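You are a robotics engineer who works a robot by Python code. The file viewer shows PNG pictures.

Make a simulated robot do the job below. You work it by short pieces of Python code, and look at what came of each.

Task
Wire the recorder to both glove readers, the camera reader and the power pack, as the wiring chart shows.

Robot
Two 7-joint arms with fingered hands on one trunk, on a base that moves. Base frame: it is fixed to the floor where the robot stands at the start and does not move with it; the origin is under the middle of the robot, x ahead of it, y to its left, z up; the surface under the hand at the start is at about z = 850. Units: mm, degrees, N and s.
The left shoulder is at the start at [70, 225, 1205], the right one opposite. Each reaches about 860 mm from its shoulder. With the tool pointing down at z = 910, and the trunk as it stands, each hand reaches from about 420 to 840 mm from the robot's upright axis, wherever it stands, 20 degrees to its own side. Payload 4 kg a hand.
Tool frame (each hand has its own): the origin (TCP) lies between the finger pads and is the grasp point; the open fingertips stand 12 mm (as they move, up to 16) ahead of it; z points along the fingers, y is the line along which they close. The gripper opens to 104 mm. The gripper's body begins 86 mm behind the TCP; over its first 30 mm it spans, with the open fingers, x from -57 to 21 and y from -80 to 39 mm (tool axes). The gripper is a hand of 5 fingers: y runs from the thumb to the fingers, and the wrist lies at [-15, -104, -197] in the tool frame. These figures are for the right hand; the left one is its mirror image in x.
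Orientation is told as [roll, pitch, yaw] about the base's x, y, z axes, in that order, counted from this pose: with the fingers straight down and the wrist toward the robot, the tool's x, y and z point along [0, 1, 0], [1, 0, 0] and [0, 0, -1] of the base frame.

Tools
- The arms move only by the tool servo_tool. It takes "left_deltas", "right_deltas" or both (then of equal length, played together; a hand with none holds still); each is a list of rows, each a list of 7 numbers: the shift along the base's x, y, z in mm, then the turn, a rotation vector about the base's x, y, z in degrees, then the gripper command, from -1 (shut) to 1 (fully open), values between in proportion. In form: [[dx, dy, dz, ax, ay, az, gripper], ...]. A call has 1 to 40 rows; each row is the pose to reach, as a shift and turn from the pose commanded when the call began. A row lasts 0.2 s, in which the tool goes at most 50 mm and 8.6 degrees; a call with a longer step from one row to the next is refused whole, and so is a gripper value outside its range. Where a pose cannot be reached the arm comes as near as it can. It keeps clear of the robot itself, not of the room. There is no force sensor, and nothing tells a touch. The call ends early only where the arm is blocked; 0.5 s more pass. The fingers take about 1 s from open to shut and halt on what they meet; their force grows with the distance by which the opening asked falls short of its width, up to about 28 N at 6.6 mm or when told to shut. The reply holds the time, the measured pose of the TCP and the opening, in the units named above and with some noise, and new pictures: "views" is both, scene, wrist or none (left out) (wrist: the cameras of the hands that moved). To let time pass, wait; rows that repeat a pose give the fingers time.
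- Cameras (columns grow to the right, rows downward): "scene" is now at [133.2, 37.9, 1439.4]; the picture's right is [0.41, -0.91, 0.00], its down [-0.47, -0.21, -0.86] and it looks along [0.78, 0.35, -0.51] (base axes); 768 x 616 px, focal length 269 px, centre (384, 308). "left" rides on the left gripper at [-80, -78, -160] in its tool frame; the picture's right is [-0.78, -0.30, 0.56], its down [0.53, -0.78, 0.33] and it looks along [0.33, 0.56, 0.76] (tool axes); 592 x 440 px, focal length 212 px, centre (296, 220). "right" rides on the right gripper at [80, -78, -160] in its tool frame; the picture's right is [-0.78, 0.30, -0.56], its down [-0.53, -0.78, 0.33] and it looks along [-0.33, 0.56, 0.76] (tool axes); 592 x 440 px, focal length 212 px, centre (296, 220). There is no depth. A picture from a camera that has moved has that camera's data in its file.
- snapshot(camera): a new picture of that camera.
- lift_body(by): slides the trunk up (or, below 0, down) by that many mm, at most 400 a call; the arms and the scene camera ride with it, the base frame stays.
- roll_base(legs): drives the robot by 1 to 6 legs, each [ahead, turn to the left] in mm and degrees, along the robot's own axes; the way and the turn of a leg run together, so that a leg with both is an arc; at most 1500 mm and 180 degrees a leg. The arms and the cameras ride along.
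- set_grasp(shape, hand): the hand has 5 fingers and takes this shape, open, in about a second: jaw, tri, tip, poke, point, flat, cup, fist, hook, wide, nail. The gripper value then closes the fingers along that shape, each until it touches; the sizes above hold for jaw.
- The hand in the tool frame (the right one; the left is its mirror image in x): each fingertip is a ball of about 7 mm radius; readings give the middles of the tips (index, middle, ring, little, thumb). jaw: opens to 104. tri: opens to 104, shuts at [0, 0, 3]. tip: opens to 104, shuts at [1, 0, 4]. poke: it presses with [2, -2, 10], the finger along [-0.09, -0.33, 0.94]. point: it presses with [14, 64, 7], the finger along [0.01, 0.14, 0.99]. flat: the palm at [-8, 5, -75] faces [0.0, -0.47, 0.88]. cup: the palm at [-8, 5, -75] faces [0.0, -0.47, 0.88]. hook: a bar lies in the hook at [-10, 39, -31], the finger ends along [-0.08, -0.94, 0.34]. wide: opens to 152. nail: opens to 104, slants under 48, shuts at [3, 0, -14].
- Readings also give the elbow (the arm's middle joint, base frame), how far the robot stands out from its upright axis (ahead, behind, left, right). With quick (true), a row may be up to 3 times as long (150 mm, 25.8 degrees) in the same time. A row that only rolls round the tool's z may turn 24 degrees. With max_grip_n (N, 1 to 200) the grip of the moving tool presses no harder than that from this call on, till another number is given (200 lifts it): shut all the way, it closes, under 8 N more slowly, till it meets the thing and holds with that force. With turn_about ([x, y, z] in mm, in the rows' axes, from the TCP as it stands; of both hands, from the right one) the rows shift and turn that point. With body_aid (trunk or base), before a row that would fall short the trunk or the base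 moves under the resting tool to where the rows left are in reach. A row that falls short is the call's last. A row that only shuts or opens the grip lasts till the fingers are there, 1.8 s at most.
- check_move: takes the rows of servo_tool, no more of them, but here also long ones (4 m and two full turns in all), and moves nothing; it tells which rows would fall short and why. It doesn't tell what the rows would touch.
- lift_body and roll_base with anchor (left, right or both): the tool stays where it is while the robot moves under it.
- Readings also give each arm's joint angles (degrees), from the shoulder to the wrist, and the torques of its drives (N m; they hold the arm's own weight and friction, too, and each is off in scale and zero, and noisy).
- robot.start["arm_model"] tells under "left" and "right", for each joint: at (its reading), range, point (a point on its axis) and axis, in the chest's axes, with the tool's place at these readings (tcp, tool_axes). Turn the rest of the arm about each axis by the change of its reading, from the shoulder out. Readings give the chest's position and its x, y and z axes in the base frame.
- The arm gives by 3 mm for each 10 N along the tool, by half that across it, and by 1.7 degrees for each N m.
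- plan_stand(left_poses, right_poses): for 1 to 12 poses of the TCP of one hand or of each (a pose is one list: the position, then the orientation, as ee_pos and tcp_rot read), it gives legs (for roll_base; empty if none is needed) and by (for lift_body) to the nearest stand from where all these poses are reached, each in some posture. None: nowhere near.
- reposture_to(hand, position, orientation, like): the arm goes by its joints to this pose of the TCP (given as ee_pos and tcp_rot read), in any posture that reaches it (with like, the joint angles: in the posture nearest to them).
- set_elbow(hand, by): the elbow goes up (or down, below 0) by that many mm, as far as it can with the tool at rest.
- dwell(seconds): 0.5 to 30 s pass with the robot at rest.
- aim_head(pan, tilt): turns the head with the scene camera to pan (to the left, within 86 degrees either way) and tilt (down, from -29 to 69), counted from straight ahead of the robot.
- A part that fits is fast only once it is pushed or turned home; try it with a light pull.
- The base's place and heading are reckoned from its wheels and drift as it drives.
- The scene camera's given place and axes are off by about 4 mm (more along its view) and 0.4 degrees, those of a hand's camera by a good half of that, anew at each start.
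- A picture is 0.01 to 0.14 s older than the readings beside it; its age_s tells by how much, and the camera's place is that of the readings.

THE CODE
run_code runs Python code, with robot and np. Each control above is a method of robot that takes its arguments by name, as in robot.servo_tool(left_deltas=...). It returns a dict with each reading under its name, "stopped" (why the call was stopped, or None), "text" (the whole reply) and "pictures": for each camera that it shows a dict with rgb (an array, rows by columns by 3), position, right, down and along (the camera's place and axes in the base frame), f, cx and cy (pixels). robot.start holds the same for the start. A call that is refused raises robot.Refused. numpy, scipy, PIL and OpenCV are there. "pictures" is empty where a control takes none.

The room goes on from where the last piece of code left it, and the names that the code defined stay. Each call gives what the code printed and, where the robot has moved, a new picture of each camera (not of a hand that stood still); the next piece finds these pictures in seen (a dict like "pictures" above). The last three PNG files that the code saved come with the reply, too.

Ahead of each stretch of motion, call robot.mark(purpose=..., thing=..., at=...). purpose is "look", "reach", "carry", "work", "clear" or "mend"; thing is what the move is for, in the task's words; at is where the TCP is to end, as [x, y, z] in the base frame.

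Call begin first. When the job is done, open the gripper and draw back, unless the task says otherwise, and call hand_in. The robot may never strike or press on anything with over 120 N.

Request:
begin()

```text
The code runs in /workdir/runs/start0.
time: 0.0
left_ee_pos: [429.8, 434.1, 1190.6]
left_tcp_rot: [-0.1, 0.0, 0.0]
left_finger_gap: 103.6
left_shape: jaw
left_fingertips: [[-6.1, 57.6, 2.9], [11.3, 59.6, 3.7], [27.9, 59.9, -0.1], [42.8, 56.7, -19.2], [0.0, -58.9, 2.5]]
left_joint angles: [27.1, 92.3, 6.8, 113.4, 90.9, -86.2, 23.7]
left_joint torques: [7.19, 9.38, 6.52, -1.36, -0.39, 0.55, 0.11]
left_elbow: [80.3, 555.5, 1230.1]
right_ee_pos: [577.8, -3.3, 1174.2]
right_tcp_rot: [0.0, 0.0, 0.0]
right_finger_gap: 103.6
right_shape: jaw
right_fingertips: [[6.3, 57.6, 3.2], [-11.2, 59.2, 4.0], [-28.1, 59.6, -0.4], [-42.1, 56.6, -19.5], [-0.6, -58.8, 2.6]]
right_joint angles: [99.1, 15.9, -72.3, 89.6, -117.1, 98.3, -112.5]
right_joint torques: [17.62, 0.66, 6.92, 0.21, -0.68, -0.23, 0.01]
right_elbow: [386.0, -294.7, 1260.9]
trunk travel left (down, up): [-700.0, 240.0]
robot x, y, heading: [2.5, -1.9, -0.1]
stands out: [654.0, 270.0, 620.0, 367.0]
chest position: [1.1, -0.3, 1206.0]
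chest axes: [[1.0, 0.0, -0.0002], [0.0, 1.0, -0.0002], [0.0002, 0.0002, 1.0]]
head pan, tilt: [24.4, 31.0]
at 0 s; pictures: scene, right, left
```

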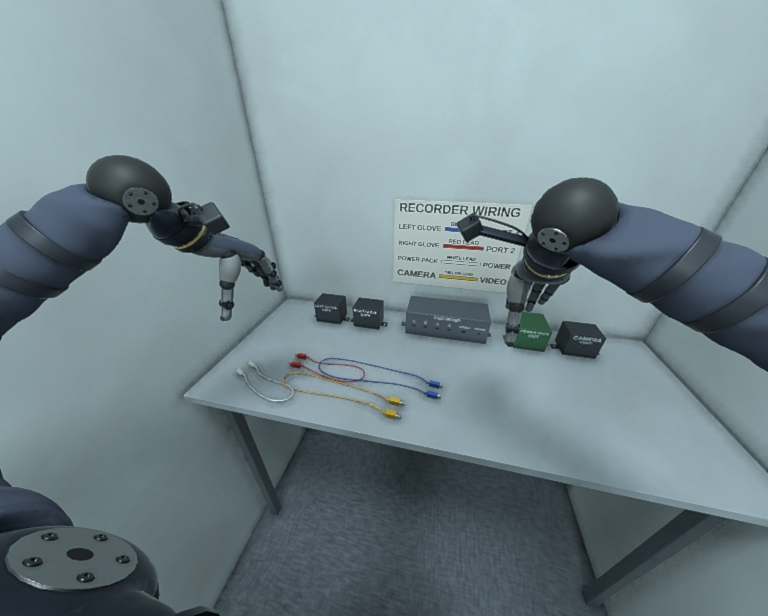

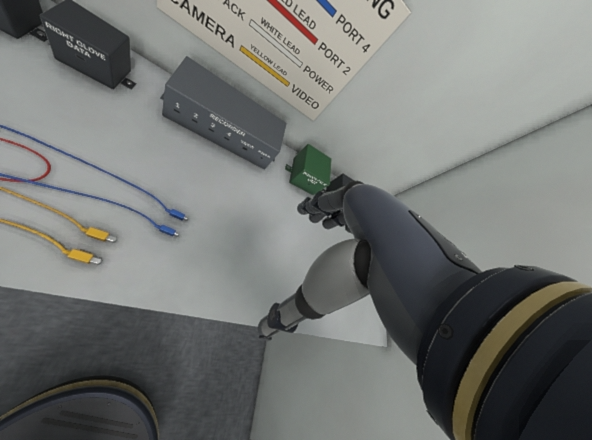

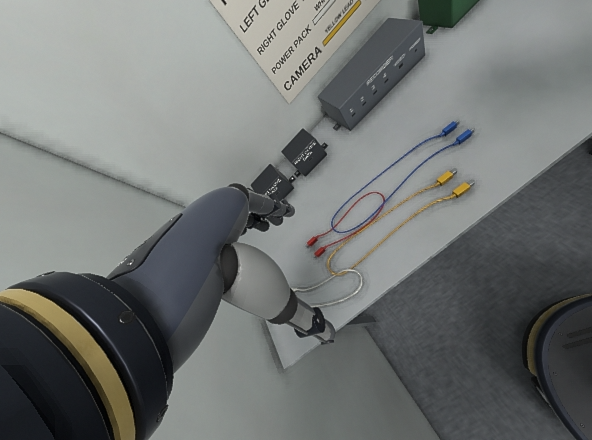

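```python
from PIL import Image
import cv2, json
print(robot.start.keys())
P=robot.start['pictures']
for k,v in P.items():
    print(k,{a:(b if a!='rgb' else b.shape) for a,b in v.items()})
def crop(pic,box,s,name):
    im=Image.fromarray(pic['rgb'] if isinstance(pic,dict) else pic).crop(box)
    im=im.resize((int(im.width*s),int(im.height*s)),Image.BICUBIC); im.save(name)
crop(P['scene'],(290,180,630,380),4,'a.png')
crop(P['scene'],(220,330,460,440),5,'b.png')
crop(P['right'],(0,0,420,280),3,'c.png')
print(json.dumps(robot.start['arm_model'],default=str))
```

```text
dict_keys(['stopped', 'text', 'time', 'left_ee_pos', 'left_tcp_rot', 'left_finger_gap', 'left_shape', 'left_fingertips', 'left_joint angles', 'left_joint torques', 'left_elbow', 'right_ee_pos', 'right_tcp_rot', 'right_finger_gap', 'right_shape', 'right_fingertips', 'right_joint angles', 'right_joint torques', 'right_elbow', 'trunk travel left (down, up)', 'robot x, y, heading', 'stands out', 'chest position', 'chest axes', 'head pan, tilt', 'pictures', 'arm_model'])
scene {'position': array([ 133.2,   37.9, 1439.4]), 'right': array([ 4.131e-01, -9.107e-01,  1.000e-04]), 'down': array([-0.4687, -0.2127, -0.8574]), 'along': array([ 0.7808,  0.3542, -0.5147]), 'f': 268.8, 'cx': 384.0, 'cy': 308.0, 'age_s': 0.019, 'rgb': (616, 768, 3)}
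right {'position': array([ 499.4,   77.8, 1333.8]), 'right': array([ 0.2961, -0.7753,  0.5579]), 'down': array([-0.7771, -0.5352, -0.3313]), 'along': array([ 0.5554, -0.3354, -0.7609]), 'f': 211.9, 'cx': 296.0, 'cy': 220.0, 'age_s': 0.046, 'rgb': (440, 592, 3)}
left {'position': array([ 352. ,  353.5, 1347.9]), 'right': array([-0.2946, -0.777 , -0.5563]), 'down': array([-0.7777,  0.5332, -0.3329]), 'along': array([ 0.5553,  0.3345, -0.7615]), 'f': 211.9, 'cx': 296.0, 'cy': 220.0, 'age_s': 0.026, 'rgb': (440, 592, 3)}
{"left": {"at": [27.08, 92.32, 6.8, 113.37, 90.86, -86.22, 23.72], "range": [[-66.0, 170.0], [-23.0, 147.0], [-147.0, 147.0], [2.0, 144.0], [-164.0, 164.0], [-115.0, 115.0], [-172.0, 172.0]], "point": [[69.8, 154.8, 0.1], [69.8, 224.8, 0.1], [68.0, 323.7, 3.7], [80.3, 554.4, 23.2], [162.9, 532.9, 77.7], [325.1, 448.5, 182.5], [358.2, 448.5, 138.6]], "axis": [[0.0, -1.0, -0.0002], [0.8903, -0.0001, 0.4554], [0.0184, -0.9992, -0.0363], [0.5572, 0.0404, -0.8294], [-0.7694, 0.4008, -0.4974], [-0.3207, -0.9158, -0.2419], [-0.602, -0.0001, 0.7985]], "slides": [false, false, false, false, false, false, false], "tcp": [429.6, 433.5, -14.7], "tool_axes": [[-0.0006, 1.0, -0.0003], [1.0, 0.0006, 0.0002], [0.0002, -0.0003, -1.0]]}, "right": {"at": [99.14, 15.9, -72.28, 89.64, -117.07, 98.3, -112.48], "range": [[-66.0, 170.0], [-23.0, 147.0], [-147.0, 147.0], [2.0, 144.0], [-164.0, 164.0], [-115.0, 115.0], [-172.0, 172.0]], "point": [[69.8, -155.2, 0.0], [69.8, -225.2, 0.0], [163.8, -252.4, 15.2], [387.3, -297.3, 57.4], [427.6, -212.2, 94.4], [473.0, -19.5, 166.8], [506.1, -19.5, 122.8]], "axis": [[0.0, -1.0, -0.0002], [0.1591, 0.0002, -0.9873], [0.9495, -0.274, 0.153], [-0.2339, -0.2929, 0.9271], [0.2152, 0.9143, 0.3432], [-0.7378, 0.3824, -0.5562], [0.602, 0.0002, -0.7985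]], "slides": [false, false, false, false, false, false, false], "tcp": [577.5, -4.4, -30.5], "tool_axes": [[0.0, 1.0, 0.0002], [1.0, 0.0, 0.0002], [0.0002, 0.0002, -1.0]]}}
at 0 s; pictures: a.png, b.png, c.png
```

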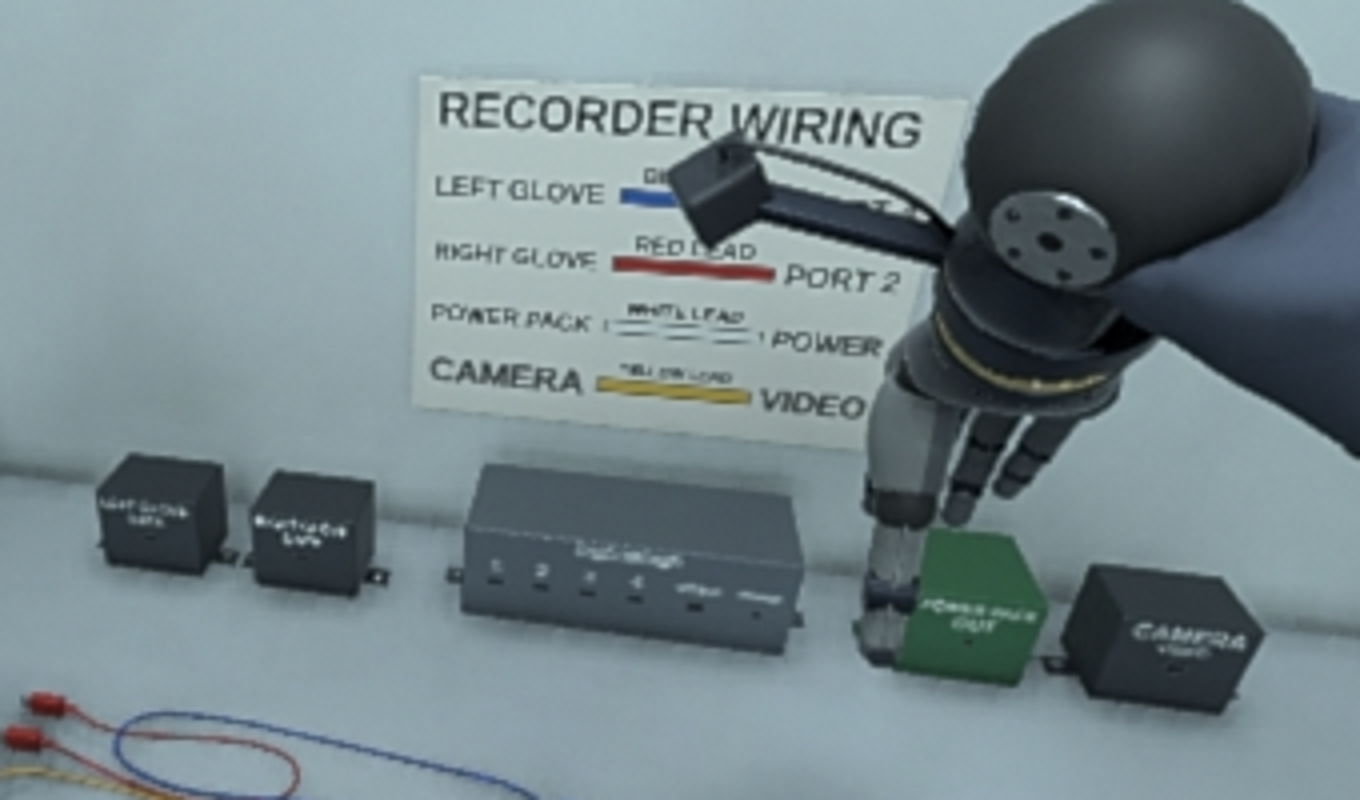

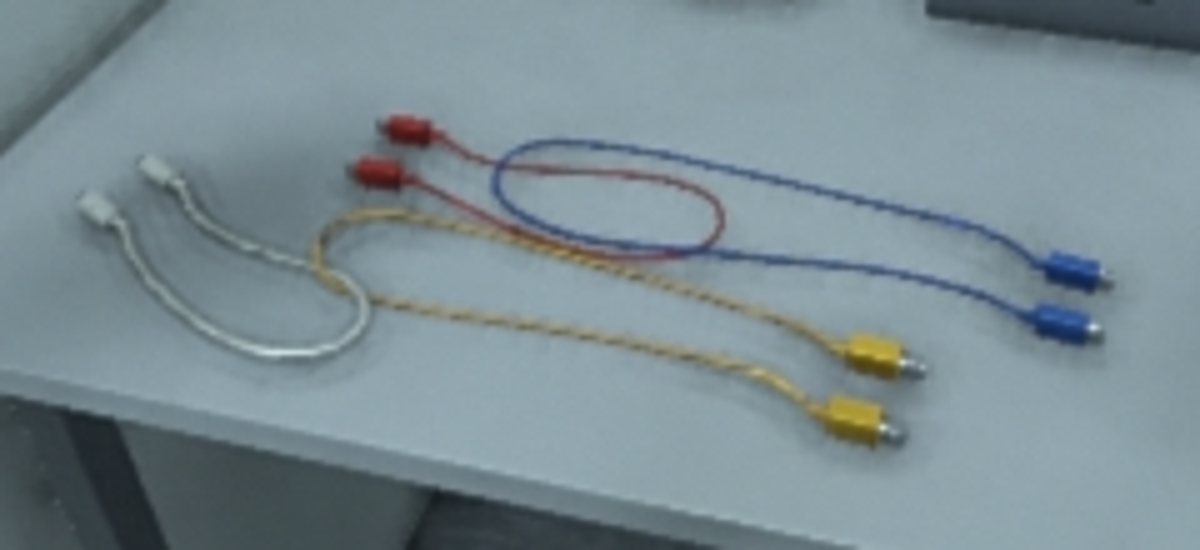

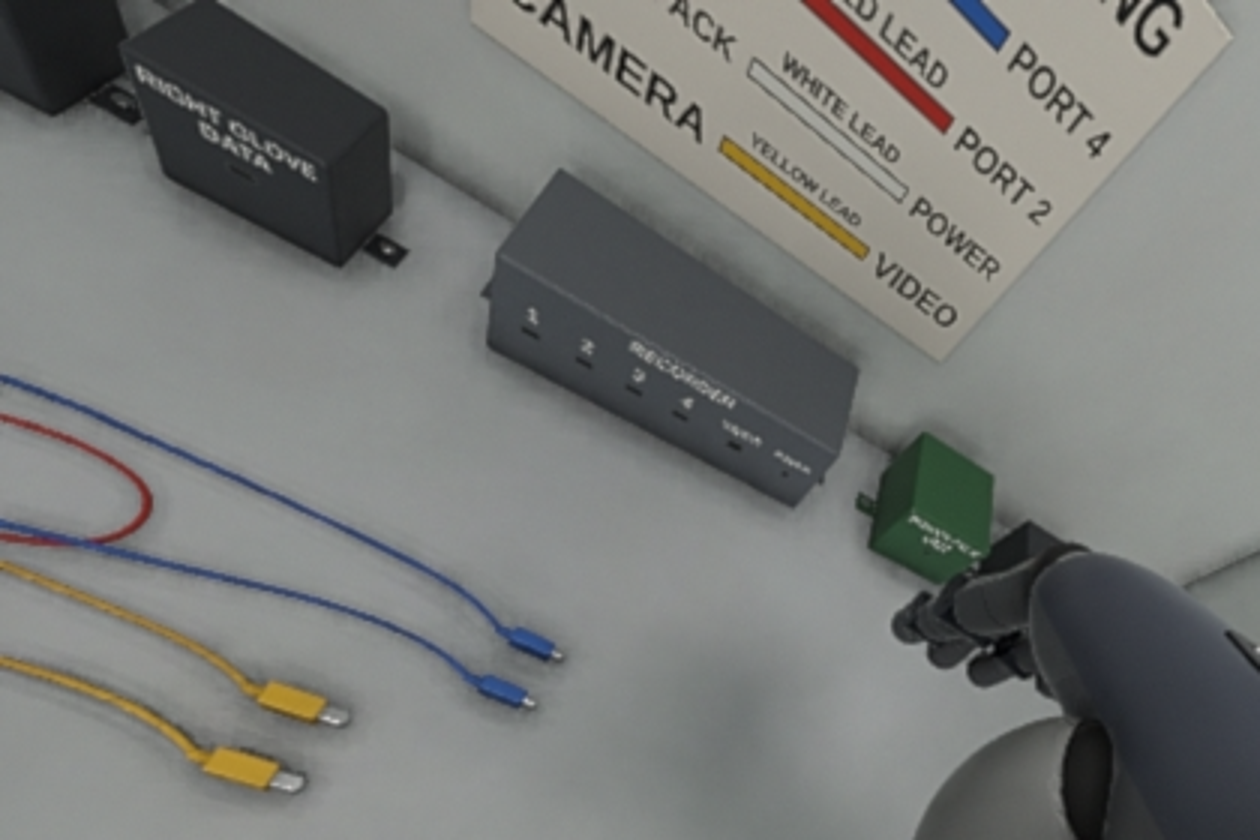

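```python
from scipy.spatial.transform import Rotation as Rot
np.set_printoptions(precision=1,suppress=True,linewidth=160)
def ray(p,u,v):
    d=np.array(p['along'])+(u-p['cx'])/p['f']*np.array(p['right'])+(v-p['cy'])/p['f']*np.array(p['down'])
    return np.array(p['position'],float),d/np.linalg.norm(d)
def proj(p,X):
    d=np.array(X,float)-p['position']
    z=d@p['along']
    return np.stack([p['cx']+p['f']*(d@p['right'])/z,p['cy']+p['f']*(d@p['down'])/z],-1)
def onz(p,u,v,z):
    o,d=ray(p,u,v); return o+d*(z-o[2])/d[2]
def onplane(p,u,v,p0,n):
    o,d=ray(p,u,v); return o+d*((np.array(p0)-o)@n)/(d@n)
def tri(obs):
    A=np.zeros((3,3));b=np.zeros(3)
    for p,u,v in obs:
        o,d=ray(p,u,v);M=np.eye(3)-np.outer(d,d);A+=M;b+=M@o
    X=np.linalg.solve(A,b)
    return X,[np.round(proj(p,X)-[u,v],1).tolist() for p,u,v in obs]
def avg(cam,n=6):
    ps=[robot.snapshot(camera=cam)['pictures'][cam] for i in range(n)]
    q=dict(ps[0])
    q['f32']=np.mean([p['rgb'].astype(np.float32) for p in ps],0)
    q['rgb']=np.clip(q['f32']+.5,0,255).astype(np.uint8)
    for k in ['position','right','down','along']:
        q[k]=np.mean([p[k] for p in ps],0)
    return q
from PIL import ImageDraw
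def zoom(pic,box,s,name,gamma=1.0,grid=10,pts=None,gain=1.0):
    a=pic.get('f32',pic['rgb']).astype(np.float32)
    a=np.clip(255*(np.clip(a*gain,0,255)/255)**gamma,0,255).astype(np.uint8)
    im=Image.fromarray(a).crop(box)
    im=im.resize((int(im.width*s),int(im.height*s)),Image.BICUBIC)
    d=ImageDraw.Draw(im)
    if grid:
        for x in range((box[0]//grid+1)*grid,box[2],grid):
            X=(x-box[0])*s; d.line([(X,0),(X,8)],fill=(255,255,0)); d.text((X+2,8),str(x),fill=(255,255,0))
        for y in range((box[1]//grid+1)*grid,box[3],grid):
            Y=(y-box[1])*s; d.line([(0,Y),(8,Y)],fill=(255,255,0)); d.text((10,Y-5),str(y),fill=(255,255,0))
    if pts is not None:
        for u,v in pts:
            X=(u-box[0])*s;Y=(v-box[1])*s
            d.line([(X-4,Y),(X+4,Y)],fill=(255,0,255));d.line([(X,Y-4),(X,Y+4)],fill=(255,0,255))
    if name: im.save(name)
    return im
S0=avg('scene');R0=avg('right');L0=avg('left')
print(robot.snapshot(camera='scene')['text'])
zoom(S0,(390,285,510,355),10,'a.png',0.8)
zoom(R0,(150,50,300,180),8,'b.png',0.8)
zoom(L0,(300,10,450,140),8,'c.png',0.8)
```

```text
taken
at 0 s; pictures: a.png, b.png, c.png
```

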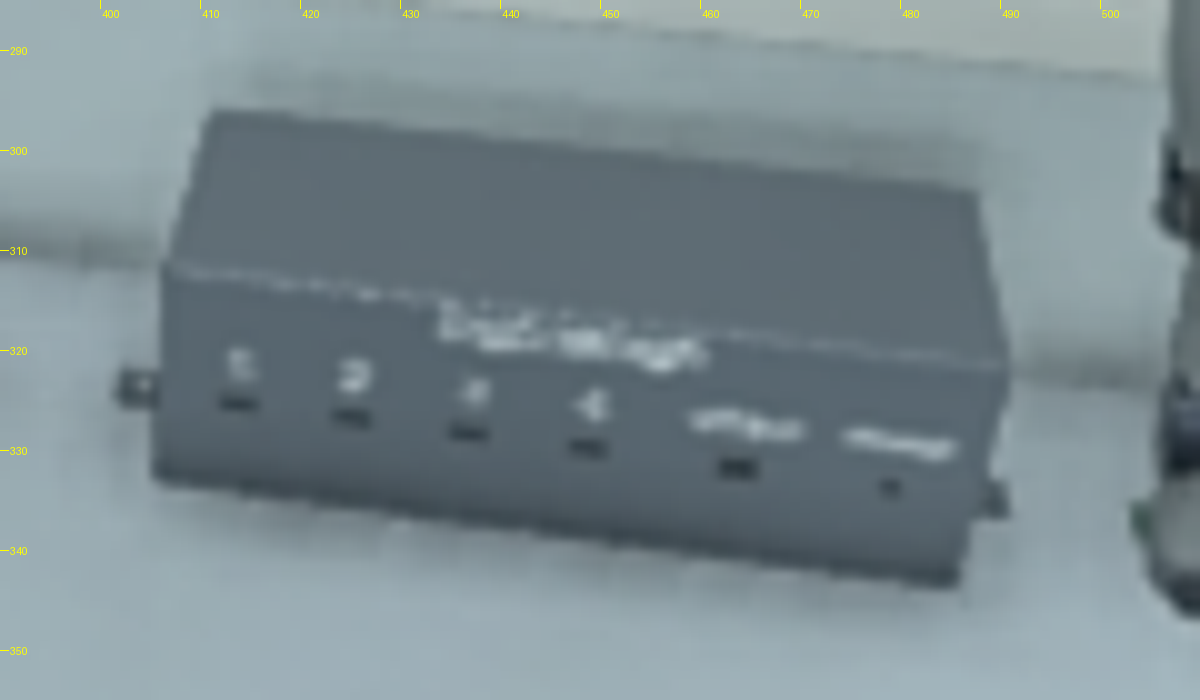

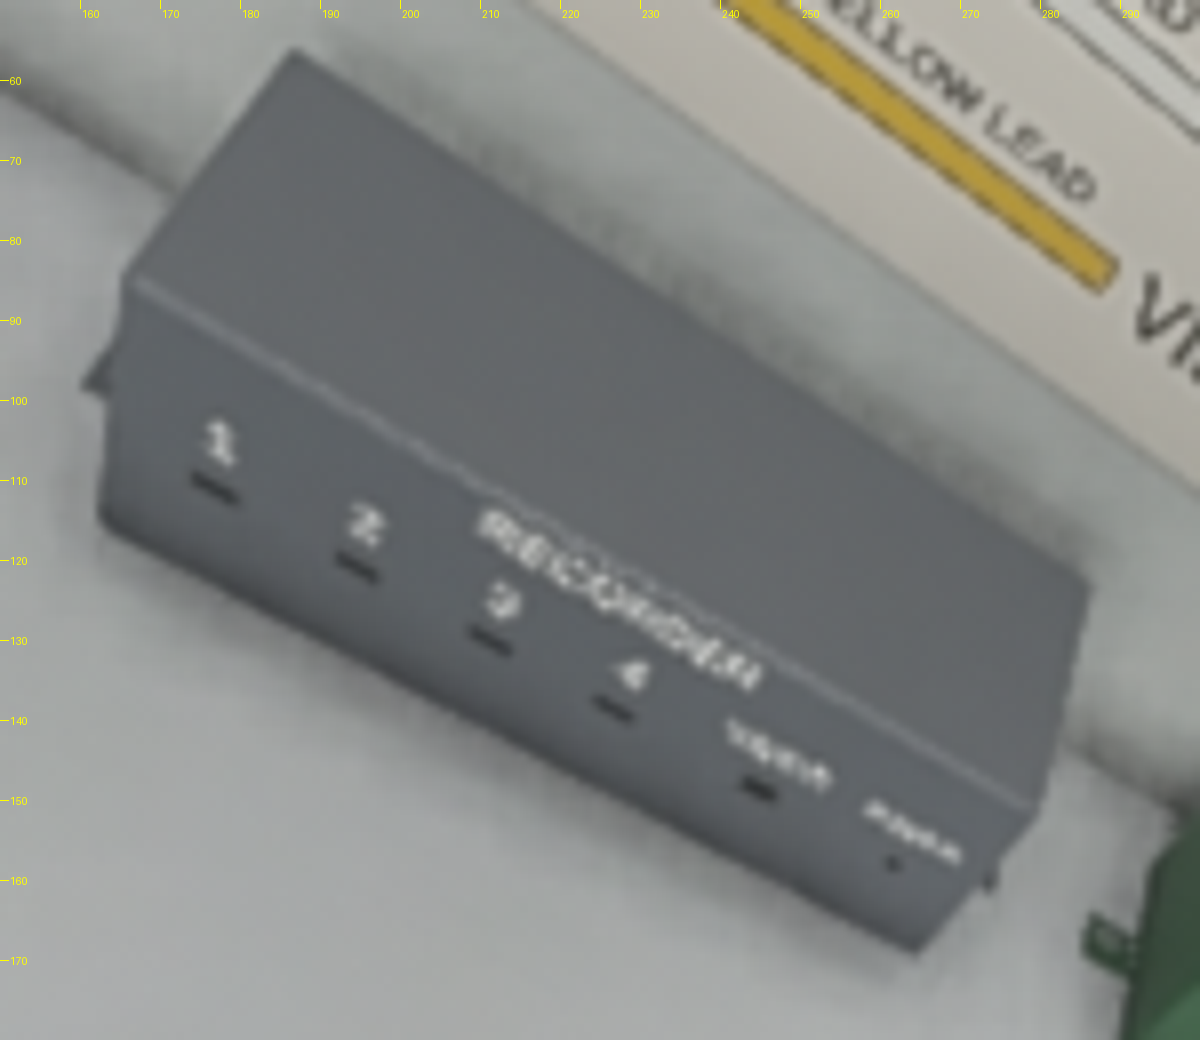

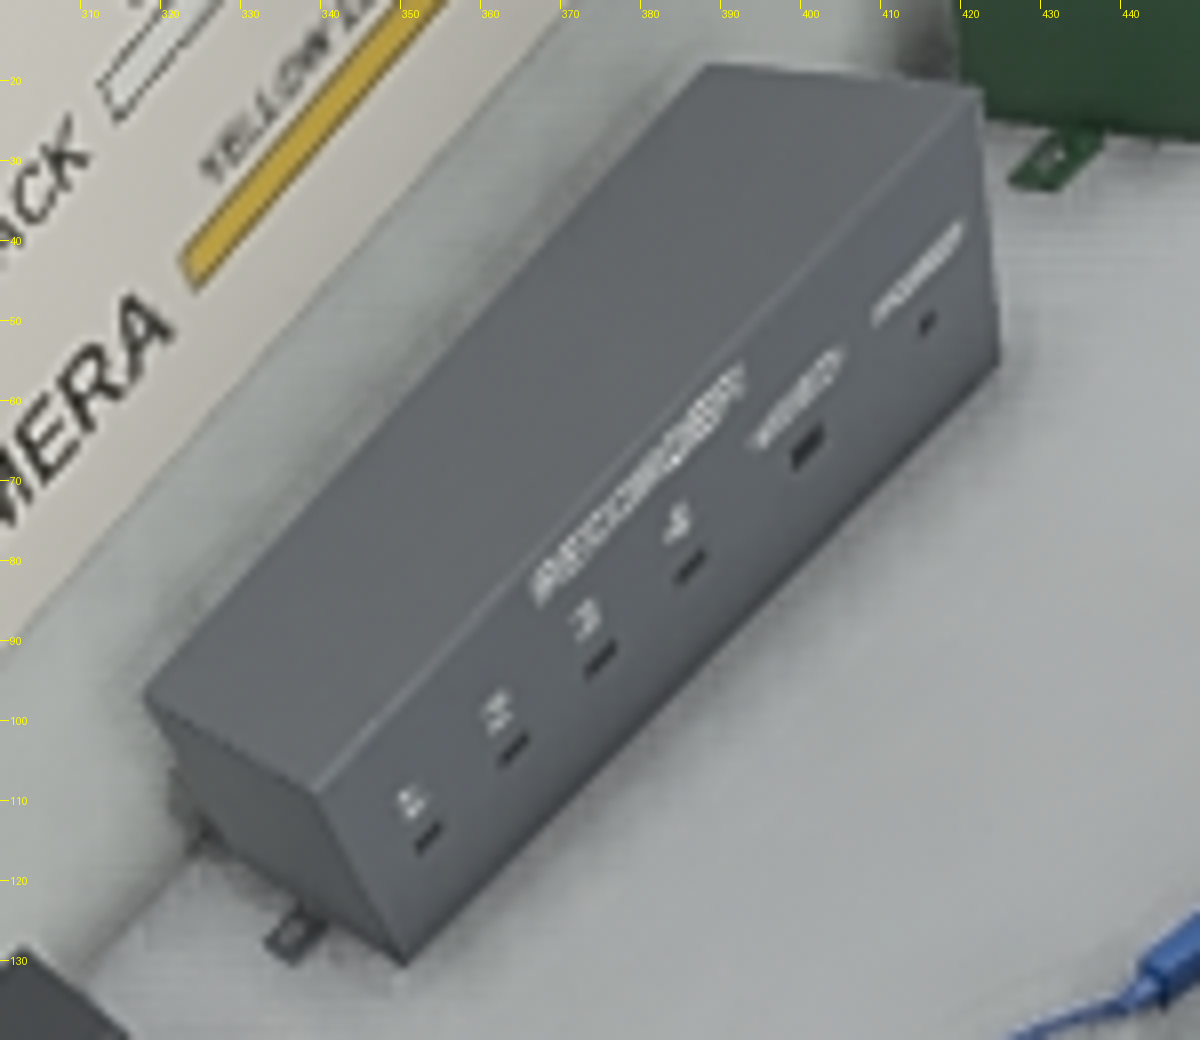

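```python
def zp(box,s,x,y): return (box[0]+x/s,box[1]+y/s)
bs,br,bl=(390,285),(150,50),(300,10)
pts={'p1':[(238,403),(215,488),(428,839)],'p2':[(351,417),(357,567),(512,751)],'p3':[(468,432),(490,640),(600,660)],'p4':[(588,448),(614,709),(690,567)],
'vid':[(738,468),(759,788),(807,447)],'pow':[(890,487),(893,863),(927,323)],
'BL':[(152,482),(98,520),(403,967)],'BR':[(958,588),(917,955),(1001,362)],'TL':[(165,265),(128,278),(316,792)],'TR':[(1009,366),(1037,812),(980,92)],'TLb':[(211,110),(295,47),(143,696)],'TRb':[(978,190),(1093,582),(708,64)]}
G={}
for k,(a,b,c) in pts.items():
    X,e=tri([(S0,*zp(bs,10,*a)),(R0,*zp(br,8,*b)),(L0,*zp(bl,8,*c))]); G[k]=X; print(k,X,e)
zoom(S0,(305,285,395,340),12,'a.png',0.6)
zoom(S0,(500,305,615,365),10,'b.png',0.6)
zoom(L0,(245,120,340,215),10,'c.png',0.6)
```

```text
p1 [886.8 264.9 891.5] [[-0.2, 2.0], [-1.0, -1.3], [-0.6, -2.1]]
p2 [894.7 225.8 891.8] [[-0.2, 2.0], [-0.9, -1.3], [-0.5, -2.2]]
p3 [902.7 186.3 892. ] [[-0.3, 2.0], [-0.7, -1.1], [-0.5, -2.3]]
p4 [911.2 146.8 891.5] [[-0.4, 1.9], [-0.4, -0.9], [-0.4, -2.4]]
vid [921.4  97.6 891.4] [[-0.5, 1.9], [-0.4, -0.6], [-0.4, -2.5]]
pow [931.4  48.7 891.5] [[-0.4, 1.9], [-0.4, -0.6], [-0.3, -2.6]]
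BL [883.  293.7 851.9] [[-0.1, 1.7], [-1.0, -1.1], [-0.5, -1.7]]
BR [941.8  20.6 849.8] [[-0.6, 1.9], [-0.3, -0.5], [-0.3, -2.6]]
TL [880.  291.5 945.2] [[-0.0, 2.2], [-1.3, -1.7], [-0.8, -2.3]]
TR [938.3  21.6 943.3] [[-0.6, 2.2], [-0.4, -0.2], [-0.7, -3.5]]
TLb [996.3 316.3 943.2] [[-0.2, 2.0], [-0.8, -1.0], [-1.0, -2.2]]
TRb [1057.6   44.   941.1] [[-0.6, 2.0], [-0.1, -0.3], [-0.7, -2.9]]
at 0 s; pictures: a.png, b.png, c.png
```

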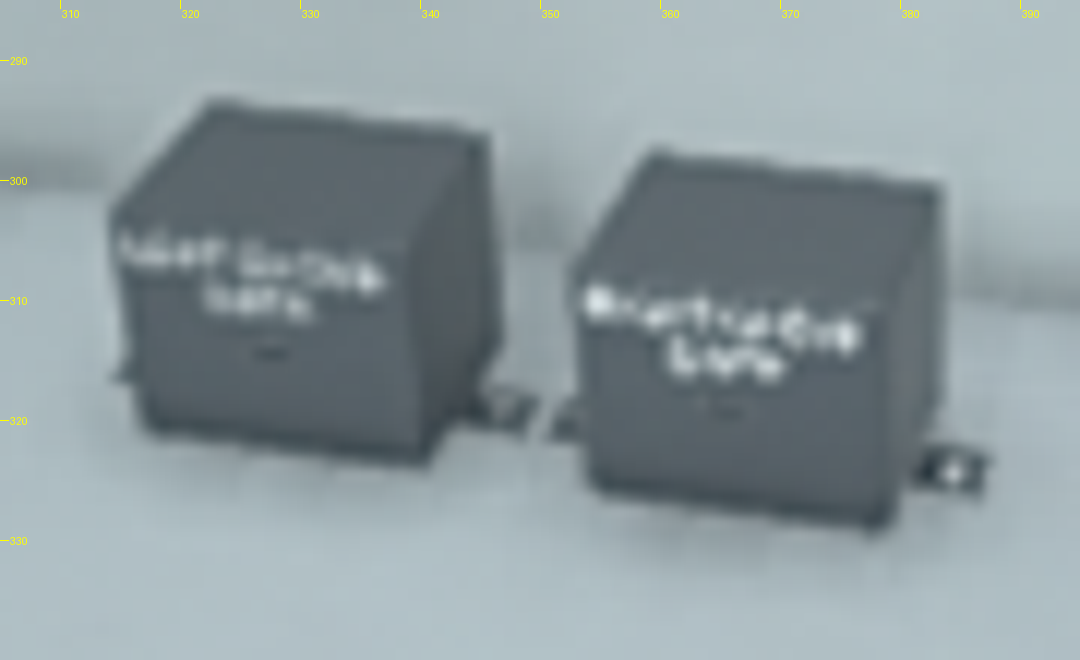

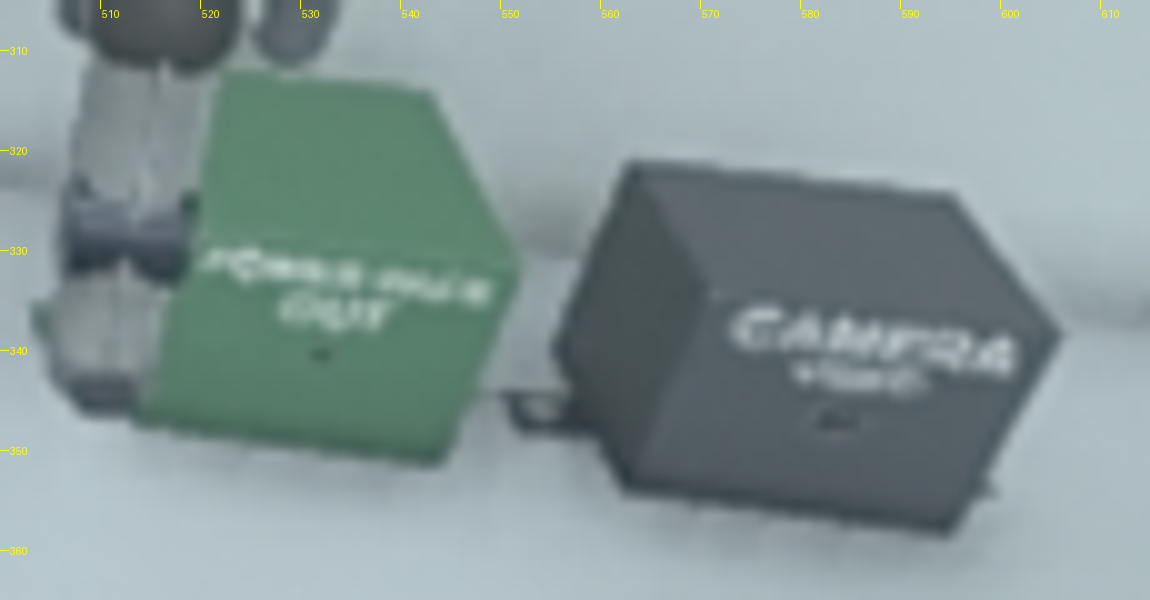

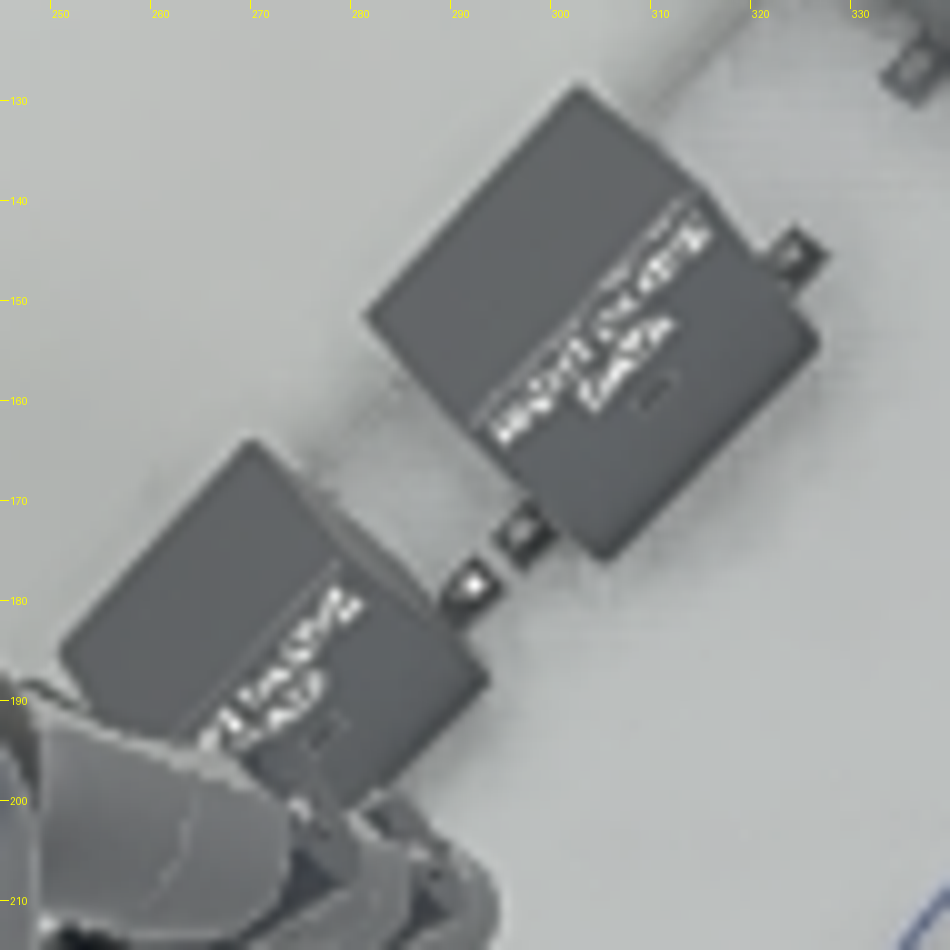

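```python
zoom(L0,(425,110,485,205),11,'a.png',0.9)
zoom(R0,(55,195,200,275),9,'b.png',0.9)
zoom(L0,(275,180,405,320),7,'c.png',0.9)
for k,(u,v) in {'tableFL':(184,396),'tableBL':(287,296),'tableBR':(644,339),'front1':(400,444),'front2':(760,521)}.items(): print(k,onz(S0,u,v,850))
for k,(u,v) in {'LG':(327.5,314.4),'RG':(365.5,319.3),'PP':(532,340.4),'CAM':(583.5,346.9)}.items(): print(k,onz(S0,u,v+2,891.5))
print(tri([(S0,327.5,314.4),(L0,277,193.5)]),tri([(S0,365.5,319.3),(L0,310.5,159),(R0,80.5,58)]))
for k,(u,v) in {'w1':(250.5,364),'w2':(239.5,371.5),'r1':(301.5,356),'r2':(295.5,364.5),'b1':(434.5,384.2),'b2':(432.5,394.7),'y1':(394.7,401.2),'y2':(390.7,413.7)}.items(): print(k,onz(S0,u,v+2,856))
```

```text
tableFL [370.3 750.8 850. ]
tableBL [940.6 894.3 850. ]
tableBR [1215.3 -491.7  850. ]
front1 [486.3 157.4 850. ]
front2 [ 620.5 -499.3  850. ]
LG [820.5 583.2 891.5]
RG [850.3 437.5 891.5]
PP [ 965.3 -115.2  891.5]
CAM [ 996.2 -262.8  891.5]
(array([805.9, 575.3, 906.5]), [[-1.0, 1.0], [-0.4, -1.6]]) (array([848.3, 435.6, 894. ]), [[0.2, 1.8], [-0.6, -1.4], [-2.1, -2.4]])
w1 [528.8 672.  856. ]
w2 [491.6 676.3 856. ]
r1 [623.7 552.  856. ]
r2 [584.7 543.5 856. ]
b1 [684.5 130.5 856. ]
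b2 [645.7 125.4 856. ]
y1 [583.2 210.9 856. ]
y2 [543.3 205.3 856. ]
at 0 s; pictures: a.png, b.png, c.png
```

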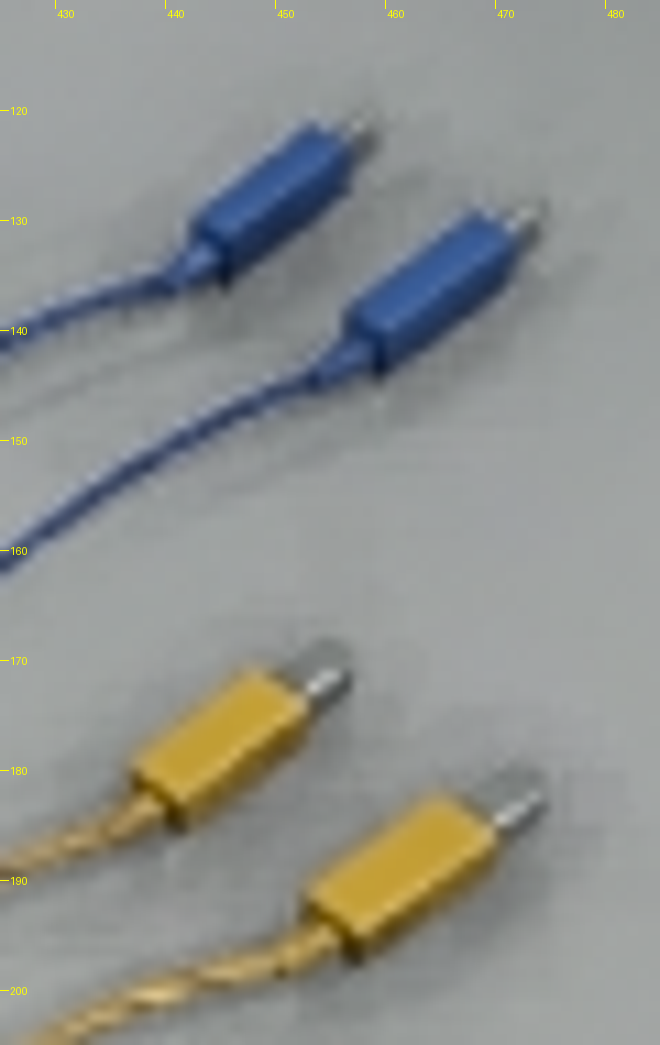

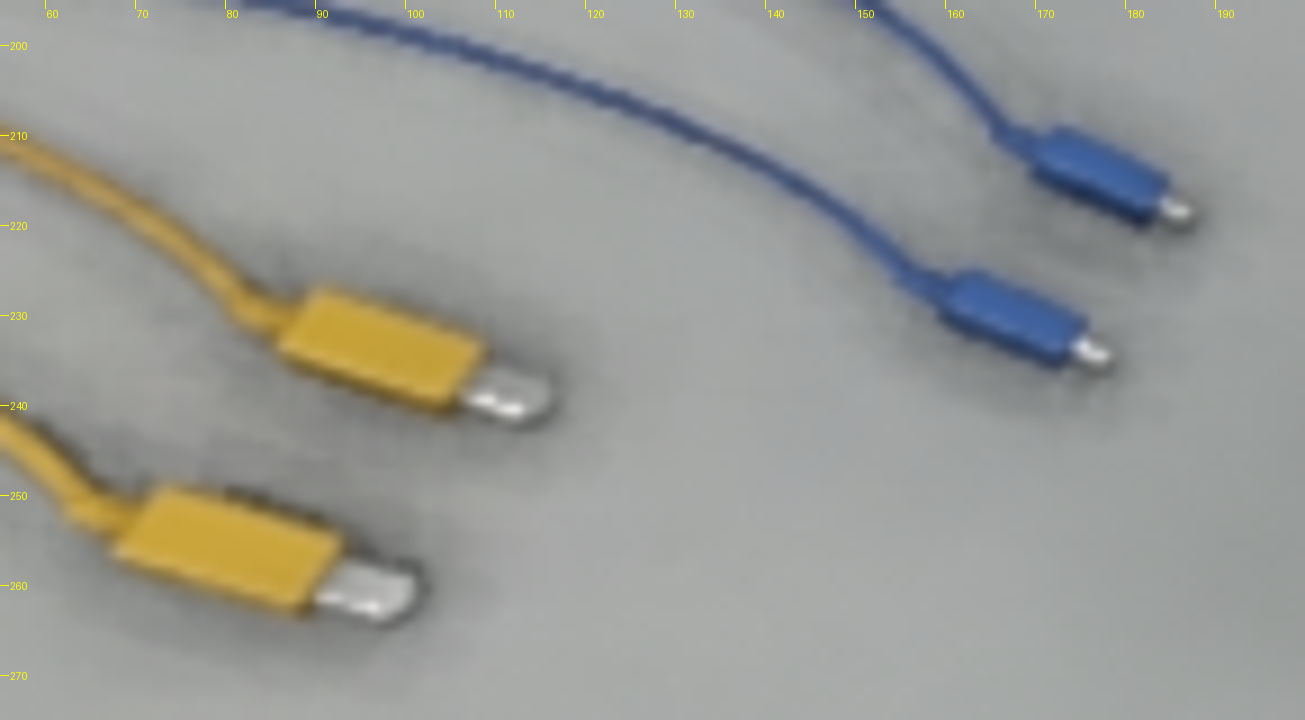

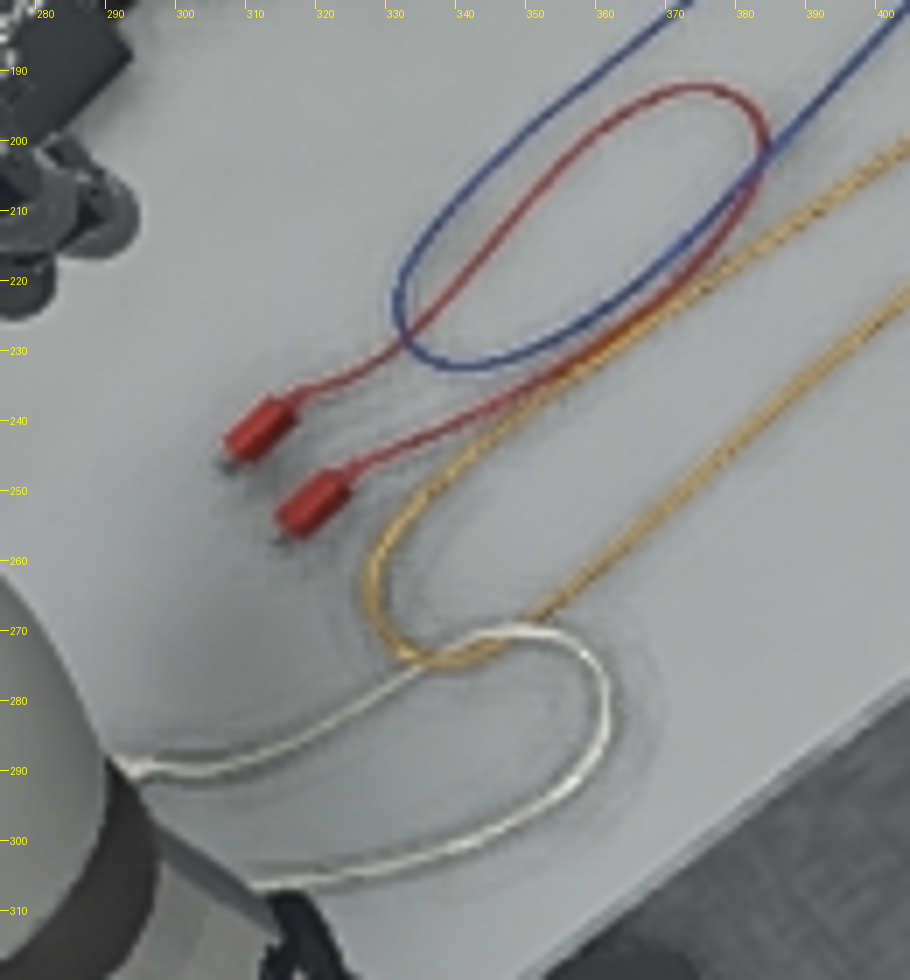

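```python
from scipy.optimize import least_squares
AM=robot.start['arm_model']
R00=np.array([[0,1,0],[1,0,0],[0,0,-1.]]).T
def rpy2R(r): return Rot.from_euler('xyz',r,degrees=True).as_matrix()@R00
def R2rpy(R): return Rot.from_matrix(R@R00.T).as_euler('xyz',degrees=True)
def Rz(a): return Rot.from_euler('z',a,degrees=True).as_matrix()
def Rv(v): return Rot.from_rotvec(np.array(v,float),degrees=True).as_matrix()
def rod(a,t):
    K=np.array([[0,-a[2],a[1]],[a[2],0,-a[0]],[-a[1],a[0],0]]);return np.eye(3)+np.sin(t)*K+(1-np.cos(t))*K@K
MM={h:{k:np.array(v,float) for k,v in AM[h].items()} for h in AM}
def fk(h,q):
    m=MM[h];R=np.eye(3);t=np.zeros(3);pts=[];ax=[]
    for i in range(7):
        a=m['axis'][i]/np.linalg.norm(m['axis'][i]);p=m['point'][i]
        pts.append(R@p+t);ax.append(R@a)
        Ri=rod(a,np.radians(q[i]-m['at'][i]))
        t=R@(p-Ri@p)+t;R=R@Ri
    return R@m['tcp']+t,R@m['tool_axes'].T,np.array(pts),np.array(ax)
def ik(h,p,R,q0,it=60):
    q=np.array(q0,float);lo,hi=MM[h]['range'].T;mid=(lo+hi)/2;half=(hi-lo)/2
    for k in range(it):
        x,Rx,pts,ax=fk(h,q)
        e=np.r_[p-x,200*Rot.from_matrix(R@Rx.T).as_rotvec()]
        J=np.vstack([np.cross(ax,x-pts).T,200*ax.T])
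        Ji=J.T@np.linalg.inv(J@J.T+25*np.eye(6))
        s=(q-mid)/half
        g=-0.15*s**5 if k<it-8 else 0*s
        dq=Ji@e+(np.eye(7)-Ji@J)@g
        n=np.abs(dq).max()
        if n>0.3:dq*=0.3/n
        q=np.clip(q+np.degrees(dq),lo,hi)
    x,Rx,pts,ax=fk(h,q)
    err=np.linalg.norm(np.r_[p-x,200*Rot.from_matrix(R@Rx.T).as_rotvec()])
    return q,err,np.minimum(q-lo,hi-q).min(),pts
TH=12.0
def T2B(N,L,z): return Rz(TH)@np.array([N,L,z],float)
def B2T(p): return Rz(-TH)@np.array(p,float)
def toolR(h,direction,tilt=0,pinky=False):
    # plug's tip points along 'direction' (deg, base); fingers lean toward the tip by tilt
    sgn=(-90 if h=='right' else 90)*(-1 if pinky else 1)
    d=np.array([np.cos(np.radians(direction)),np.sin(np.radians(direction)),0])
    return Rv(np.cross(d,[0,0,1])*tilt)@rpy2R([0,0,direction+sgn])
rng=np.random.default_rng(0)
def best_ik(h,stand,pT,dirT,tilt=0,pinky=False,n=5):
    N,L,hd,cz=stand
    p=Rz(-hd)@(np.array(pT,float)-[N,L,cz]);R=toolR(h,dirT-hd,tilt,pinky)
    lo,hi=MM[h]['range'].T;out=[]
    seeds=[MM[h]['at'],[50,40,-30,70,0,0,0],[50,40,-30,70,-90,80,-90],[50,40,-30,70,90,-80,90],[50,40,-30,70,-90,80,90],[50,40,-30,70,90,-80,-90]]
    for s in seeds[:n+1]:
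        q,e,m,pts=ik(h,p,R,s,40)
        out.append((e>1,-m if e<=1 else e,q,Rz(hd)@pts[3]+[N,L,cz]))
    out.sort(key=lambda o:o[:2]);return out[0]
print(toolR('right',0,30),toolR('left',0,30))
for h in MM:
    m=MM[h];print(np.linalg.norm(m['point'][3]-m['point'][1]),np.linalg.norm(m['point'][5]-m['point'][3]))
tg={'LG':((890,400,891),0),'RG':((890,251,891),0),'p2':((890,35,891),0),'p4':((890,-46,891),0),'vid':((890,-96,891),0),'pow':((890,-146,891),0),'PP':((890,-313,891),0),'CAM':((890,-464,891),0),
'w':((640,550,858),60),'r':((705,410,858),90),'b':((680,-13,858),-90),'y':((590,86,858),-90)}
import time
t=time.time()
for stand in [(300,0,0,1205)]:
  for h in ['left','right']:
    for tilt in [0,30]:
      print(stand,h,tilt)
      for k,(p,d) in tg.items():
        o=best_ik(h,stand,p,d,tilt); print('  ',k,'FAIL' if o[0] else 'ok',round(abs(o[1])),o[2].round(),o[3].round())
print(time.time()-t)
```

```text
[[ 0.9  0.   0.5]
 [ 0.  -1.   0. ]
 [ 0.5  0.  -0.9]] [[-0.9  0.   0.5]
 [ 0.   1.   0. ]
 [-0.5  0.  -0.9]]
330.57528643260673 310.6740092122288
330.6046279167913 310.6214577262814
(300, 0, 0, 1205) left 0
   LG ok 21 [  86.   45. -104.   78. -120.   94.  -53.] [ 618.  442. 1181.]
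   RG ok 17 [  90.   27. -112.   77. -108.   98.  -37.] [ 673.  356. 1198.]
   p2 ok 12 [  87.   -7. -111.   50.  -99.  103.  -33.] [ 694.  166. 1180.]
   p4 FAIL 49 [  76.  -23.  -85.   18.   49. -108.  133.] [ 657.   78. 1135.]
   vid FAIL 97 [  78.  -23.  -96.   19. -117.  109.  -41.] [ 659.   78. 1144.]
   pow FAIL 192 [  78.  -19.  -90.   19. -124.  112.  -39.] [ 668.   97. 1142.]
   PP FAIL 381 [  82.  -16.  -91.   22. -115.  115.  -20.] [ 677.  112. 1161.]
   CAM FAIL 542 [  83.  -16.  -84.   19. -113.  115.   -2.] [ 679.  113. 1168.]
   w ok 12 [104.   4. 135.  95.  19.  41. -74.] [ 691.  265. 1272.]
   r ok 15 [  84.   61. -108.   86.  -76.  100.   24.] [ 546.  503. 1179.]
   b ok 20 [  84.   11. -116.  124. -143.   91.  -57.] [ 694.  270. 1160.]
   y FAIL 14 [  23.   34.  -77.  144.   -7. -110.   76.] [485. 391. 943.]
(300, 0, 0, 1205) left 30
   LG ok 19 [ 36.  48. -43. 100.  12. -96. 130.] [ 517.  462. 1029.]
   RG ok 22 [  89.   34. -116.  100. -133.   93.   -5.] [ 653.  395. 1192.]
   p2 ok 18 [  90.   -2. -119.   77. -114.   97.    4.] [ 699.  195. 1197.]
   p4 ok 8 [  84.  -15. -113.   60. -117.  101.   -2.] [ 682.  123. 1167.]
   vid FAIL 19 [  80.  -23. -110.   44. -122.  101.   -8.] [ 660.   79. 1145.]
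   pow FAIL 121 [  65.  -23.  -77.   33.   15. -109.  159.] [ 640.   78. 1083.]
   PP FAIL 402 [  72.  -23. -107.   23.   46. -114. -172.] [ 650.   78. 1108.]
   CAM FAIL 640 [  71.  -23.  -88.    2. -152.  108.  -12.] [ 650.   78. 1110.]
   w ok 17 [ 15.  -5.  39. 111. -59. -98. 101.] [470. 208. 890.]
   r ok 12 [  88.   48. -121.   90.  -85.  103.   51.] [ 603.  459. 1189.]
   b ok 13 [ -1.  14. -38. 131.   3. -75.  55.] [378. 294. 882.]
   y FAIL 27 [ -38.  -22.    1.  144. -161.   78.  172.] [198. 101. 951.]
(300, 0, 0, 1205) right 0
   LG FAIL 479 [  82.  -17.  -87.   19. -114.  115.  -10.] [ 678. -112. 1166.]
   RG FAIL 327 [  80.  -17.  -90.   19. -121.  115.  -32.] [ 674. -108. 1150.]
   p2 FAIL 3 [  76.  -23.  -86.   25.   51. -110.  136.] [ 657.  -78. 1135.]
   p4 ok 12 [  87.   -5. -112.   53.  -99.  103.  -32.] [ 696. -177. 1183.]
   vid ok 14 [  90.    3. -113.   62.  -98.  101.  -31.] [ 700. -225. 1195.]
   pow ok 15 [  91.   11. -114.   69. -100.  100.  -32.] [ 697. -270. 1201.]
   PP ok 19 [  90.   34. -111.   79. -112.   96.  -43.] [ 652. -397. 1196.]
   CAM ok 25 [  85.   50. -103.   74. -122.   90.  -60.] [ 597. -464. 1180.]
   w FAIL 575 [ -66.  -23.  -26.   94. -164.   26.  172.] [ 103.  -88. 1066.]
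   r FAIL 333 [  -3.  -23.  -50.   78. -164.   60.  172.] [368. -82. 907.]
   b ok 34 [  85.   11. -110.   86.  -57.   81.   66.] [ 695. -272. 1171.]
   y ok 24 [ 66.   1. -91.  89. 103. -89. -92.] [ 672. -208. 1071.]
(300, 0, 0, 1205) right 30
   LG FAIL 506 [  74.  -21.  -97.   19. -137.  115.   -7.] [ 659.  -91. 1119.]
   RG FAIL 386 [ 76. -23. -75.   2.  18. -82. 153.] [ 659.  -78. 1139.]
   p2 ok 10 [  85.  -13. -114.   62. -117.  100.   -1.] [ 685. -133. 1170.]
   p4 ok 18 [  91.   -1. -119.   79. -115.   97.    4.] [ 700. -205. 1199.]
   vid ok 20 [  92.    8. -120.   86. -118.   95.    5.] [ 699. -251. 1205.]
   pow ok 20 [  92.   16. -120.   92. -122.   95.    3.] [ 692. -299. 1206.]
   PP ok 24 [  86.   44. -112.  102. -139.   91.  -12.] [ 617. -443. 1180.]
   CAM ok 27 [ 34.  55. -40.  97.  16. -88. 128.] [ 495. -488. 1048.]
   w FAIL 542 [ 21. -23. -77.  39. -36. -96. 118.] [482. -78. 931.]
   r FAIL 161 [ 48. -23. -87.  55.   7. -66. 106.] [ 592.  -78. 1010.]
   b ok 15 [  84.   -8. -119.   66.  -55.   99.   80.] [ 692. -161. 1164.]
   y ok 4 [  70.  -19. -102.   64.  112. -106.  -82.] [ 656. -101. 1096.]
8.072656393051147
at 0 s; pictures: none, as the robot has not moved
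```

```python
jobs={'left':['b','LG','r','RG','p2','p4','w'],'right':['b','p4','y','vid','CAM','pow','PP']}
for stand in [(240,0,0,1205),(280,0,0,1205),(280,-50,0,1205),(320,-50,0,1205),(280,-30,0,1130),(280,-30,0,1280)]:
  print(stand)
  for h in jobs:
    s=''
    for k in jobs[h]:
        p,d=tg[k];o=best_ik(h,stand,p,d,5); s+=f"  {k}:{'FAIL' if o[0] else ''}{round(abs(o[1]))}(e{o[2][3]:.0f})"
    print('   ',h,s)
# how near the table does plan_stand go?
for N in [890,950,1000]:
    pose=list(T2B(N,251,900))+list(R2rpy(toolR('left',TH,0)))
    pose2=list(T2B(N,-251,900))+list(R2rpy(toolR('right',TH,0)))
    r=robot.plan_stand(left_poses=[pose],right_poses=[pose2]);print(r['text'])
for uv in [(100,381),(155,420),(0,420)]: print(onz(R0,*uv,250),onz(R0,*uv,350))
for uv in [(560,300),(525,340),(530,400)]: print(onz(L0,*uv,250),onz(L0,*uv,350))
```

```text
(240, 0, 0, 1205)
    left   b:21(e117)  LG:26(e64)  r:14(e71)  RG:21(e63)  p2:7(e25)  p4:FAIL132(e2)  w:18(e86)
    right   b:24(e67)  p4:10(e30)  y:19(e73)  vid:17(e45)  CAM:32(e59)  pow:18(e53)  PP:23(e65)
(280, 0, 0, 1205)
    left   b:18(e123)  LG:24(e77)  r:14(e82)  RG:19(e76)  p2:14(e49)  p4:FAIL56(e17)  w:13(e94)
    right   b:29(e78)  p4:14(e51)  y:20(e82)  vid:16(e61)  CAM:28(e73)  pow:17(e68)  PP:21(e78)
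(280, -50, 0, 1205)
    left   b:15(e129)  LG:27(e74)  r:13(e77)  RG:20(e78)  p2:15(e59)  p4:9(e40)  w:15(e87)
    right   b:22(e70)  p4:8(e37)  y:11(e71)  vid:14(e51)  CAM:25(e76)  pow:16(e61)  PP:19(e77)
(320, -50, 0, 1205)
    left   b:10(e134)  LG:24(e85)  r:13(e87)  RG:18(e89)  p2:16(e72)  p4:13(e57)  w:14(e94)
    right   b:24(e80)  p4:12(e55)  y:12(e79)  vid:14(e65)  CAM:22(e87)  pow:16(e74)  PP:18(e88)
(280, -30, 0, 1130)
    left   b:12(e132)  LG:20(e79)  r:7(e85)  RG:16(e81)  p2:12(e60)  p4:7(e40)  w:17(e95)
    right   b:26(e79)  p4:10(e49)  y:15(e81)  vid:12(e60)  CAM:20(e79)  pow:14(e68)  PP:16(e81)
(280, -30, 0, 1280)
    left   b:26(e118)  LG:33(e68)  r:20(e71)  RG:25(e70)  p2:18(e46)  p4:FAIL70(e8)  w:20(e82)
    right   b:23(e65)  p4:8(e31)  y:13(e67)  vid:18(e46)  CAM:33(e68)  pow:20(e56)  PP:25(e71)
legs: [[0.0, 11.3], [382.4, 0.0], [0.0, -11.3]]
by: 0.0
legs: [[0.0, 31.0], [437.3, 0.0], [0.0, -31.0]]
by: 0.0
legs: [[0.0, 18.4], [474.3, 0.0], [0.0, -18.4]]
by: 0.0
[280.4  60.1 250. ] [300.6  61.8 350. ]
[ 218.  -165.7  250. ] [ 244.  -143.3  350. ]
[153.3 219.6 250. ] [185.3 206.5 350. ]
[278.8  53.2 250. ] [285.5  80.6 350. ]
[208.  209.6 250. ] [221.1 222.7 350. ]
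[ 66.9 306.8 250. ] [ 92.9 311.  350. ]
at 0 s; pictures: scene
```

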